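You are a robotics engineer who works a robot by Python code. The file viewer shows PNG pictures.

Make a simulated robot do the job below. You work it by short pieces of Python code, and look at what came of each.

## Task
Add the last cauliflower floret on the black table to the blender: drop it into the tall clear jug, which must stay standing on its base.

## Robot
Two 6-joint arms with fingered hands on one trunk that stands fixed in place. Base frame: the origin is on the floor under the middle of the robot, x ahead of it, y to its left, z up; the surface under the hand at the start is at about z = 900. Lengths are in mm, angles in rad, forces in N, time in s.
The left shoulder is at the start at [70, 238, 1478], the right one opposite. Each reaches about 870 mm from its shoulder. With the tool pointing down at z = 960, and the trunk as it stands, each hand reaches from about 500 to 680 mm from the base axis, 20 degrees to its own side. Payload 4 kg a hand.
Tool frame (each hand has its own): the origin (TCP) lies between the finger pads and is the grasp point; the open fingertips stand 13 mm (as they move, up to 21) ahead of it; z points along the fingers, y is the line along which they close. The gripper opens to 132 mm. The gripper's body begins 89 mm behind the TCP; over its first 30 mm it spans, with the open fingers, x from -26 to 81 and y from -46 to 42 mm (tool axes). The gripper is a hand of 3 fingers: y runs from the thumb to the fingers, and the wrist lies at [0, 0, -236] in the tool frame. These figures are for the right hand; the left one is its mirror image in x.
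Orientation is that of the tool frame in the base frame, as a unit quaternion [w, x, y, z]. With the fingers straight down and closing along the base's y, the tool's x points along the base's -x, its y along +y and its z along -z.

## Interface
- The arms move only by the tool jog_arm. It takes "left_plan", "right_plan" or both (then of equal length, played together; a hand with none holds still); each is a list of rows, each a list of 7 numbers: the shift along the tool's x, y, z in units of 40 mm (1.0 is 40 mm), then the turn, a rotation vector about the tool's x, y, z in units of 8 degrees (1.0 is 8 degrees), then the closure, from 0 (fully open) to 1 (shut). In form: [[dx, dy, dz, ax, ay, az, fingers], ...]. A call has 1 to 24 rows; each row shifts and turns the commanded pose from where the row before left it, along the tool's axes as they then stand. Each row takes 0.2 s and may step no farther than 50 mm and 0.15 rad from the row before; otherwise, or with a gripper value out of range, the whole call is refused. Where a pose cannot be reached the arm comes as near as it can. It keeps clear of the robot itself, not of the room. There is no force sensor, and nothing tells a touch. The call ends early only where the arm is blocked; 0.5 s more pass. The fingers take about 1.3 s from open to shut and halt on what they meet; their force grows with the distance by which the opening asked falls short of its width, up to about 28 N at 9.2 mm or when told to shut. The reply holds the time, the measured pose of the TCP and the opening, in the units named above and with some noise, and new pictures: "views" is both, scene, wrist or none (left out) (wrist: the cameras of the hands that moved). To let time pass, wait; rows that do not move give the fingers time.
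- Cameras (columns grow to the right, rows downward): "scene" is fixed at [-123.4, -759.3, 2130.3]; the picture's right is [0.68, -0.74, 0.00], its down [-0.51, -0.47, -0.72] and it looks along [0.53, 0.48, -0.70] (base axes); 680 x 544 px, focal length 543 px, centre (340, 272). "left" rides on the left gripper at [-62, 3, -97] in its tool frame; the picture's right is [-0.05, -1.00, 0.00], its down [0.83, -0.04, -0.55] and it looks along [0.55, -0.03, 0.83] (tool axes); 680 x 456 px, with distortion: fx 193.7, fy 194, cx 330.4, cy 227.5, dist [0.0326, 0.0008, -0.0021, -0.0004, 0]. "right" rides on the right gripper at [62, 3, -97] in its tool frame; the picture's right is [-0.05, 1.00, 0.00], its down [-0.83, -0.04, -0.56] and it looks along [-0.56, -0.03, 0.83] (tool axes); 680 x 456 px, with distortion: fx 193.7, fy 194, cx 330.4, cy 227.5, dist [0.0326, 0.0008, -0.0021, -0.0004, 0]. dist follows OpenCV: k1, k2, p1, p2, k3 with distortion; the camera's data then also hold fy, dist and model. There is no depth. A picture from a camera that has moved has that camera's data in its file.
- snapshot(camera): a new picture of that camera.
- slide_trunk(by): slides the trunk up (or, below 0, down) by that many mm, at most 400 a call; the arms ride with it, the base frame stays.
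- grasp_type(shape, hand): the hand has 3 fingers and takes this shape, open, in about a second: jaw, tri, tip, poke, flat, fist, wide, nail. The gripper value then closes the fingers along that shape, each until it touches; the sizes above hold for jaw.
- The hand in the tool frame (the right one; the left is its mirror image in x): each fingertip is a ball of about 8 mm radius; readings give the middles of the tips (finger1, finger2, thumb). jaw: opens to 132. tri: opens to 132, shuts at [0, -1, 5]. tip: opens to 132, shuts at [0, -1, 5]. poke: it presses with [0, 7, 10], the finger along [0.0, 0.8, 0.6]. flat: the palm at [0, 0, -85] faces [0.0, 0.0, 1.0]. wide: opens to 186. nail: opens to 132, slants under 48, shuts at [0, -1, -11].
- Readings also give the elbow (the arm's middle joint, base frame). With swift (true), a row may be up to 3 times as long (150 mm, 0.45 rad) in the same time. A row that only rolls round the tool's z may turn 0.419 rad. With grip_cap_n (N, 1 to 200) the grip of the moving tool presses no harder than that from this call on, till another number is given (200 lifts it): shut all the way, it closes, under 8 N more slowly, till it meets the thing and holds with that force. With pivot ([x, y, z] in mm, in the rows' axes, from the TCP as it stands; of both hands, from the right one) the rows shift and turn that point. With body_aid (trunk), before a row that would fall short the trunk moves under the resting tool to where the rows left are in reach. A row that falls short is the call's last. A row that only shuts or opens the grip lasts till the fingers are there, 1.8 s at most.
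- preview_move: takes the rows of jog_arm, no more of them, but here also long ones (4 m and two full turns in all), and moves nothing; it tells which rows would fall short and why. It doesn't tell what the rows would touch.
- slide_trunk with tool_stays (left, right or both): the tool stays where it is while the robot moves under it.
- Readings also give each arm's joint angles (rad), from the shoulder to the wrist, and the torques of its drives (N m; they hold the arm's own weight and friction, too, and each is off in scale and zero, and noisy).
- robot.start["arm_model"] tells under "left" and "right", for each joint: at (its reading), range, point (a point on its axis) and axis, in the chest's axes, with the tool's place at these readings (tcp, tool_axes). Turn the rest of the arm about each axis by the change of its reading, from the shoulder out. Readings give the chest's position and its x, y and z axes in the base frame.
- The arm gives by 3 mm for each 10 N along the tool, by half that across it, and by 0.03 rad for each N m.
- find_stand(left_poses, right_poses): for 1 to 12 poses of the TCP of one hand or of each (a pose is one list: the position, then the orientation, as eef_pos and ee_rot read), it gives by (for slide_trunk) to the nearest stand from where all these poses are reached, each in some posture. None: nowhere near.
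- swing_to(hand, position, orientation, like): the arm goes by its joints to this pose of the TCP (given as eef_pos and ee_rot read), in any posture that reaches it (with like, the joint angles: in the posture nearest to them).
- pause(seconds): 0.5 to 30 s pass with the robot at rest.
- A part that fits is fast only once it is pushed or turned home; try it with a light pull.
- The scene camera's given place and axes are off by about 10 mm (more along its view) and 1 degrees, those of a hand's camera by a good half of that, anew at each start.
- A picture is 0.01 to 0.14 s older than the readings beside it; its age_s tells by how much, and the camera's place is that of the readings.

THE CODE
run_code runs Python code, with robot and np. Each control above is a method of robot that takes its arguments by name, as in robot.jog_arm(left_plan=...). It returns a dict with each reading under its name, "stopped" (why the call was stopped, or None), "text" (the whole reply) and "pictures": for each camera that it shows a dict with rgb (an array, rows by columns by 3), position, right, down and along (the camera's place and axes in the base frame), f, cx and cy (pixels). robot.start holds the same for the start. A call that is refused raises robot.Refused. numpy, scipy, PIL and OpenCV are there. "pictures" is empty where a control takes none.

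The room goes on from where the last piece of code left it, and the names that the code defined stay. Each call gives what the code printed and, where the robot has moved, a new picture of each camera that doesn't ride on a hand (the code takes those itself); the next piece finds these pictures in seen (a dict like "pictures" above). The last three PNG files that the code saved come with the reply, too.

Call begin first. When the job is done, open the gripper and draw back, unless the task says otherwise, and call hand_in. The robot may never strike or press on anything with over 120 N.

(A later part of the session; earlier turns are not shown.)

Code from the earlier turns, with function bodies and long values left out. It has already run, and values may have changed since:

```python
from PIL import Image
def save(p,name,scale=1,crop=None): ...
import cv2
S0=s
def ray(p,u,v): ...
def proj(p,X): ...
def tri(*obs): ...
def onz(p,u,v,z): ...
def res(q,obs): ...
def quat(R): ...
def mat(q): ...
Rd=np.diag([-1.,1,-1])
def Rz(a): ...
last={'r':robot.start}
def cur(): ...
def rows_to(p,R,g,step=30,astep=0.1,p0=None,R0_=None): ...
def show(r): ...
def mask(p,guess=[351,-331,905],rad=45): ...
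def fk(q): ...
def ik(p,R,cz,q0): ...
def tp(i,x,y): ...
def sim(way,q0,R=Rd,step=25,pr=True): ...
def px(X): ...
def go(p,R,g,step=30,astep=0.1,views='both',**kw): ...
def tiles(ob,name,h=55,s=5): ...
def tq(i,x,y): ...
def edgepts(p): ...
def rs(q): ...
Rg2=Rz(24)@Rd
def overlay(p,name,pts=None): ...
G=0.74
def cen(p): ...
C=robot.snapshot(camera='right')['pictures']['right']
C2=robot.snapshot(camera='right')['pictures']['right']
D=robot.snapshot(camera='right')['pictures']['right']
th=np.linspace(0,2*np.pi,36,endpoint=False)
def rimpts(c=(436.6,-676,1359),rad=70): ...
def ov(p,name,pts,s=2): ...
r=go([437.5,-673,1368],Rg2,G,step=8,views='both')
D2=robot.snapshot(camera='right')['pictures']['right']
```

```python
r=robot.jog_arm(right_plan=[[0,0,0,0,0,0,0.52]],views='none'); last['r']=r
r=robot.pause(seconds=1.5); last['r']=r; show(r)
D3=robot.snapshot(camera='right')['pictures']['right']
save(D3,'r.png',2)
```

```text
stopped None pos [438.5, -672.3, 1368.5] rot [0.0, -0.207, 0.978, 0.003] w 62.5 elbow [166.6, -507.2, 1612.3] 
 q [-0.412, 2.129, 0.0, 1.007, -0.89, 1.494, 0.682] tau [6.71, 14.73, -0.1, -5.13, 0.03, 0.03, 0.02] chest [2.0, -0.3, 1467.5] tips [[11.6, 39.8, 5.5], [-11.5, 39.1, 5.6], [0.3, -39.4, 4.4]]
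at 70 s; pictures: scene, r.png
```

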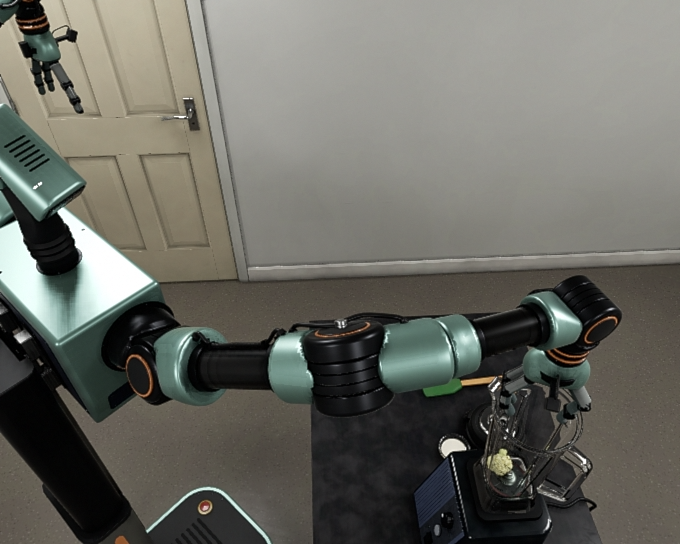

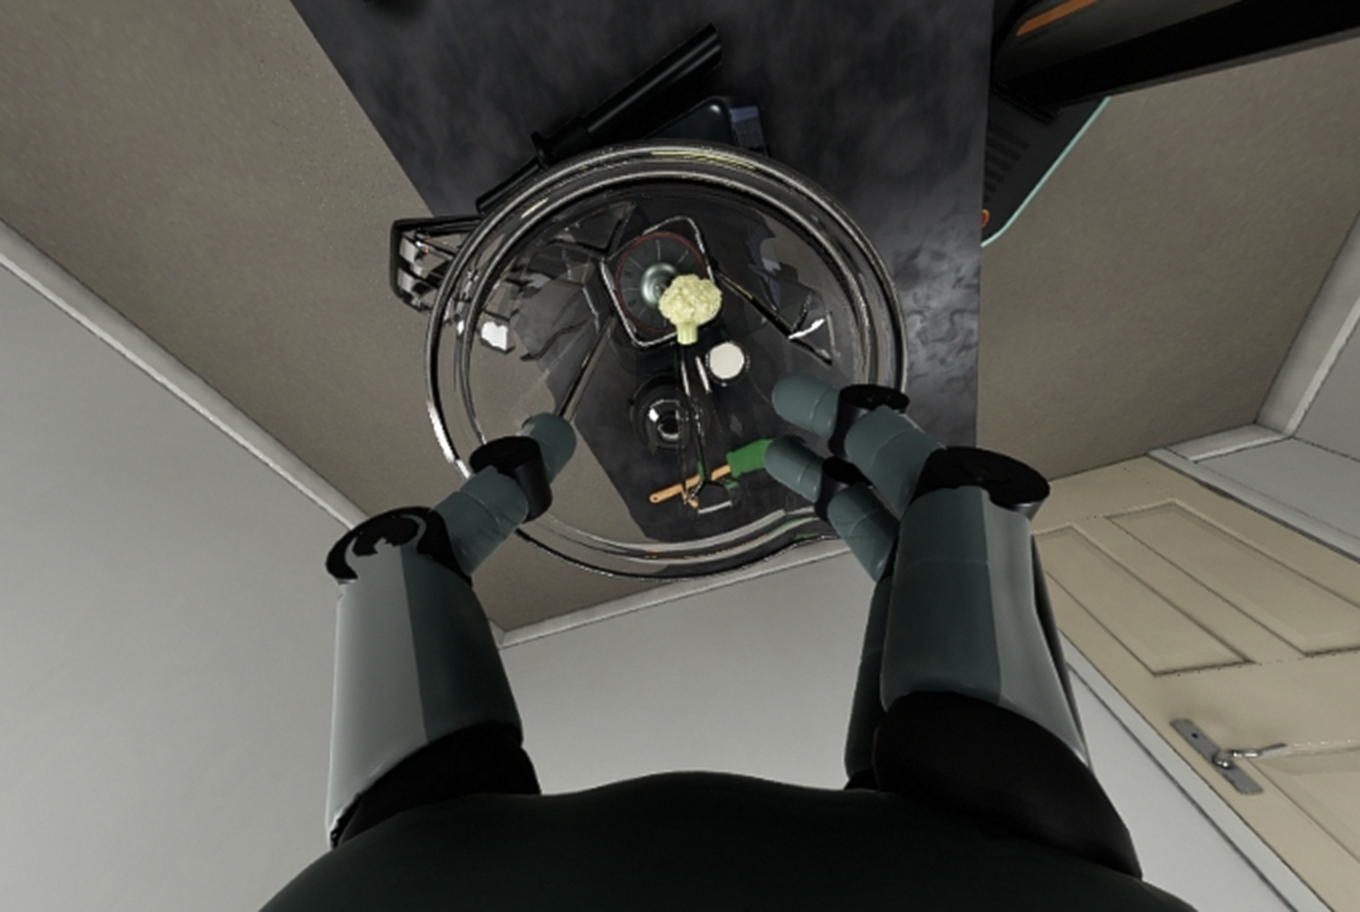

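```python
r=go([437,-672,1450],Rg2,0.52,step=15,views='none')
r=go([400,-450,1500],Rd,0.0,step=20,astep=0.06,views='both')
r=robot.pause(seconds=2); last['r']=r
F=robot.snapshot(camera='right')['pictures']['right']
SF=robot.snapshot(camera='scene')['pictures']['scene']
save(F,'r.png',2)
a=Image.fromarray(S0['rgb']).crop((300,300,620,544)).resize((800,610),Image.LANCZOS)
b=Image.fromarray(SF['rgb']).crop((300,300,620,544)).resize((800,610),Image.LANCZOS)
Image.fromarray(np.hstack([np.array(a),np.array(b)])).save('s.png')
print('floret',tri((D3,345,150),(SF,501,463)))
```

```text
stopped None pos [436.2, -672.0, 1449.8] rot [0.001, -0.208, 0.978, -0.002] w 62.5 elbow [175.9, -488.2, 1639.5] 
 q [-0.415, 2.246, 0.0, 0.834, -0.798, 1.651, 0.6] tau [6.34, 14.5, -0.15, -5.04, -0.05, -0.03, 0.06] chest [2.1, -0.1, 1467.5] tips [[12.7, 40.6, 4.8], [-11.5, 39.1, 5.6], [0.3, -39.4, 4.4]]
stopped None pos [400.7, -450.4, 1499.3] rot [-0.001, 0.0, 1.0, -0.003] w 131.0 elbow [83.2, -448.2, 1711.9] 
 q [0.07, 2.428, 0.0, 1.653, -0.716, 1.578, 1.625] tau [3.98, 9.43, -0.37, -5.71, 0.03, 0.06, 0.01] chest [2.9, 1.3, 1467.1] tips [[12.6, 73.5, 5.1], [-12.0, 73.7, 5.5], [0.4, -75.6, 4.8]]
floret (array([ 430.3, -655.4, 1172.2]), [2.6, 2.6])
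at 77 s; pictures: scene, r.png, s.png
```

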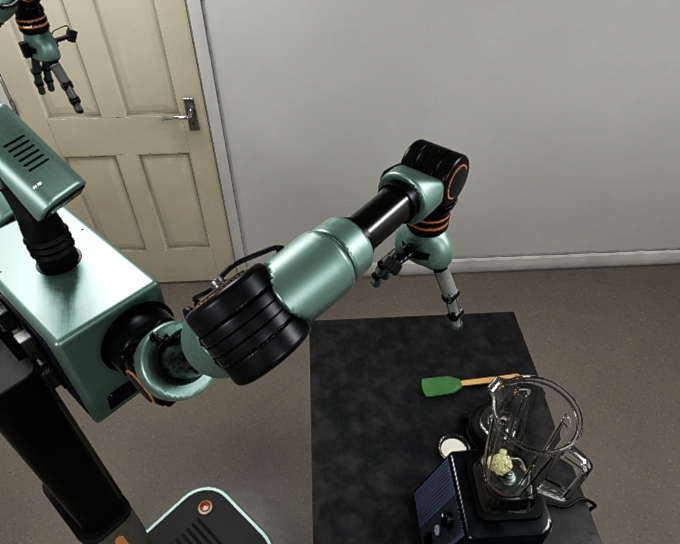

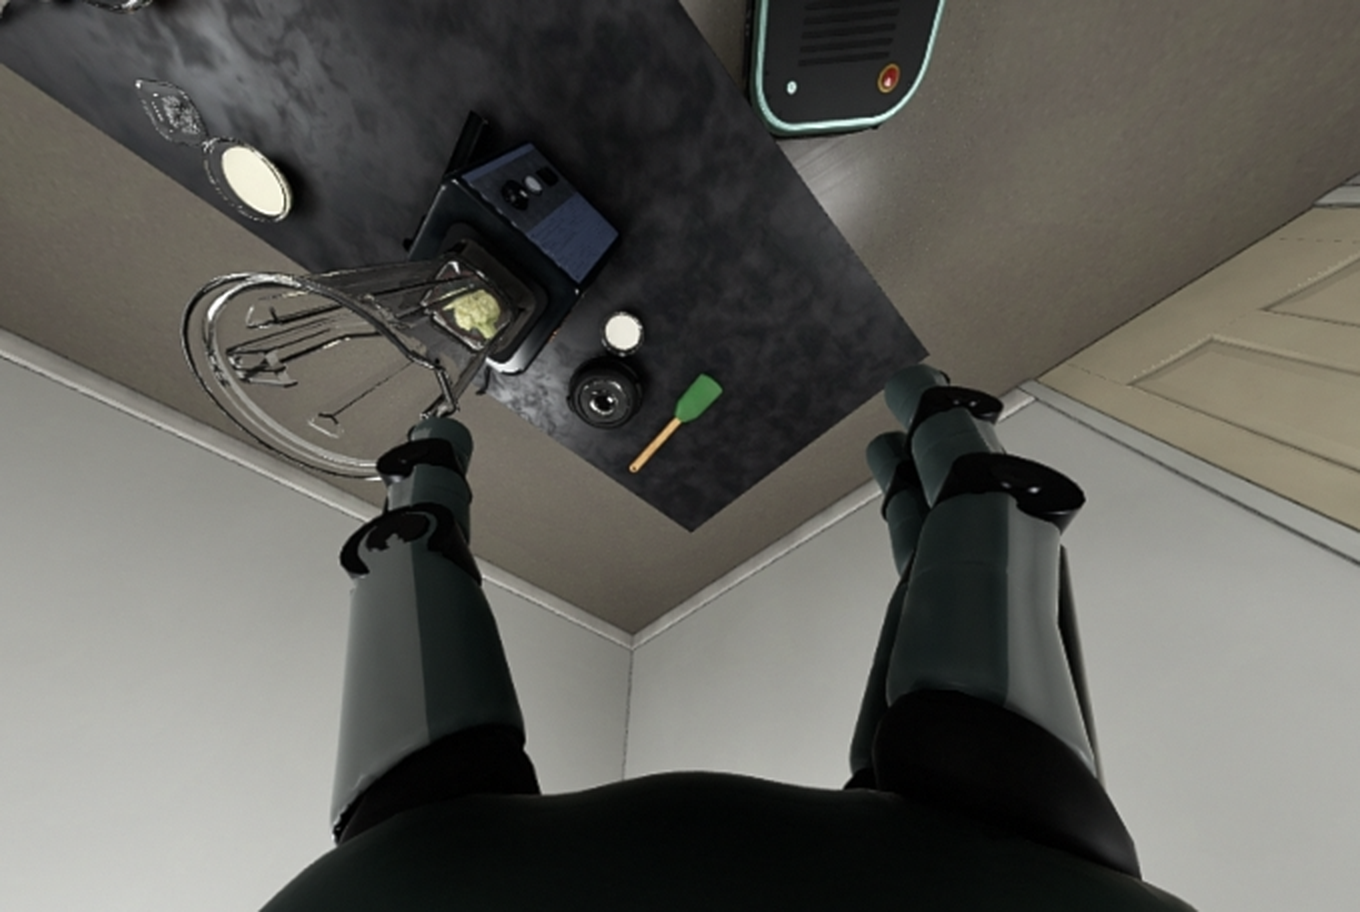

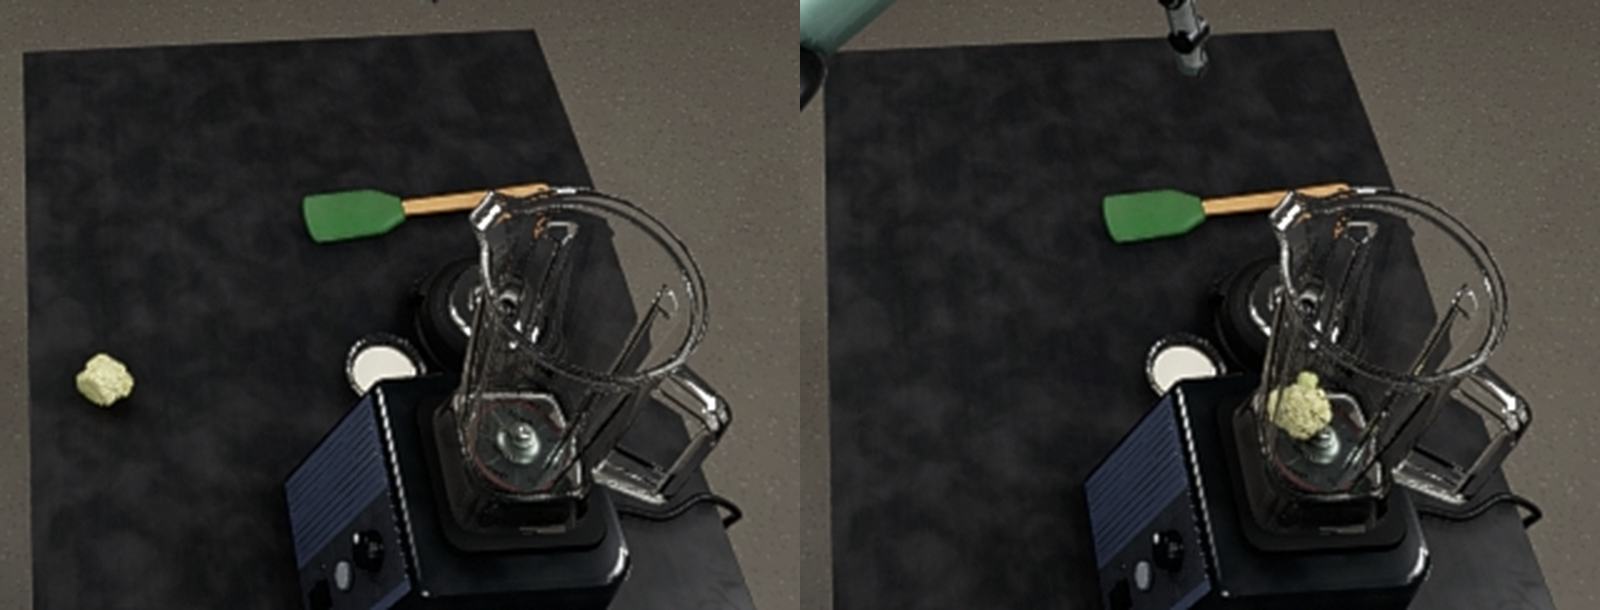

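Request:
hand_in()

```text
Handed in.
```

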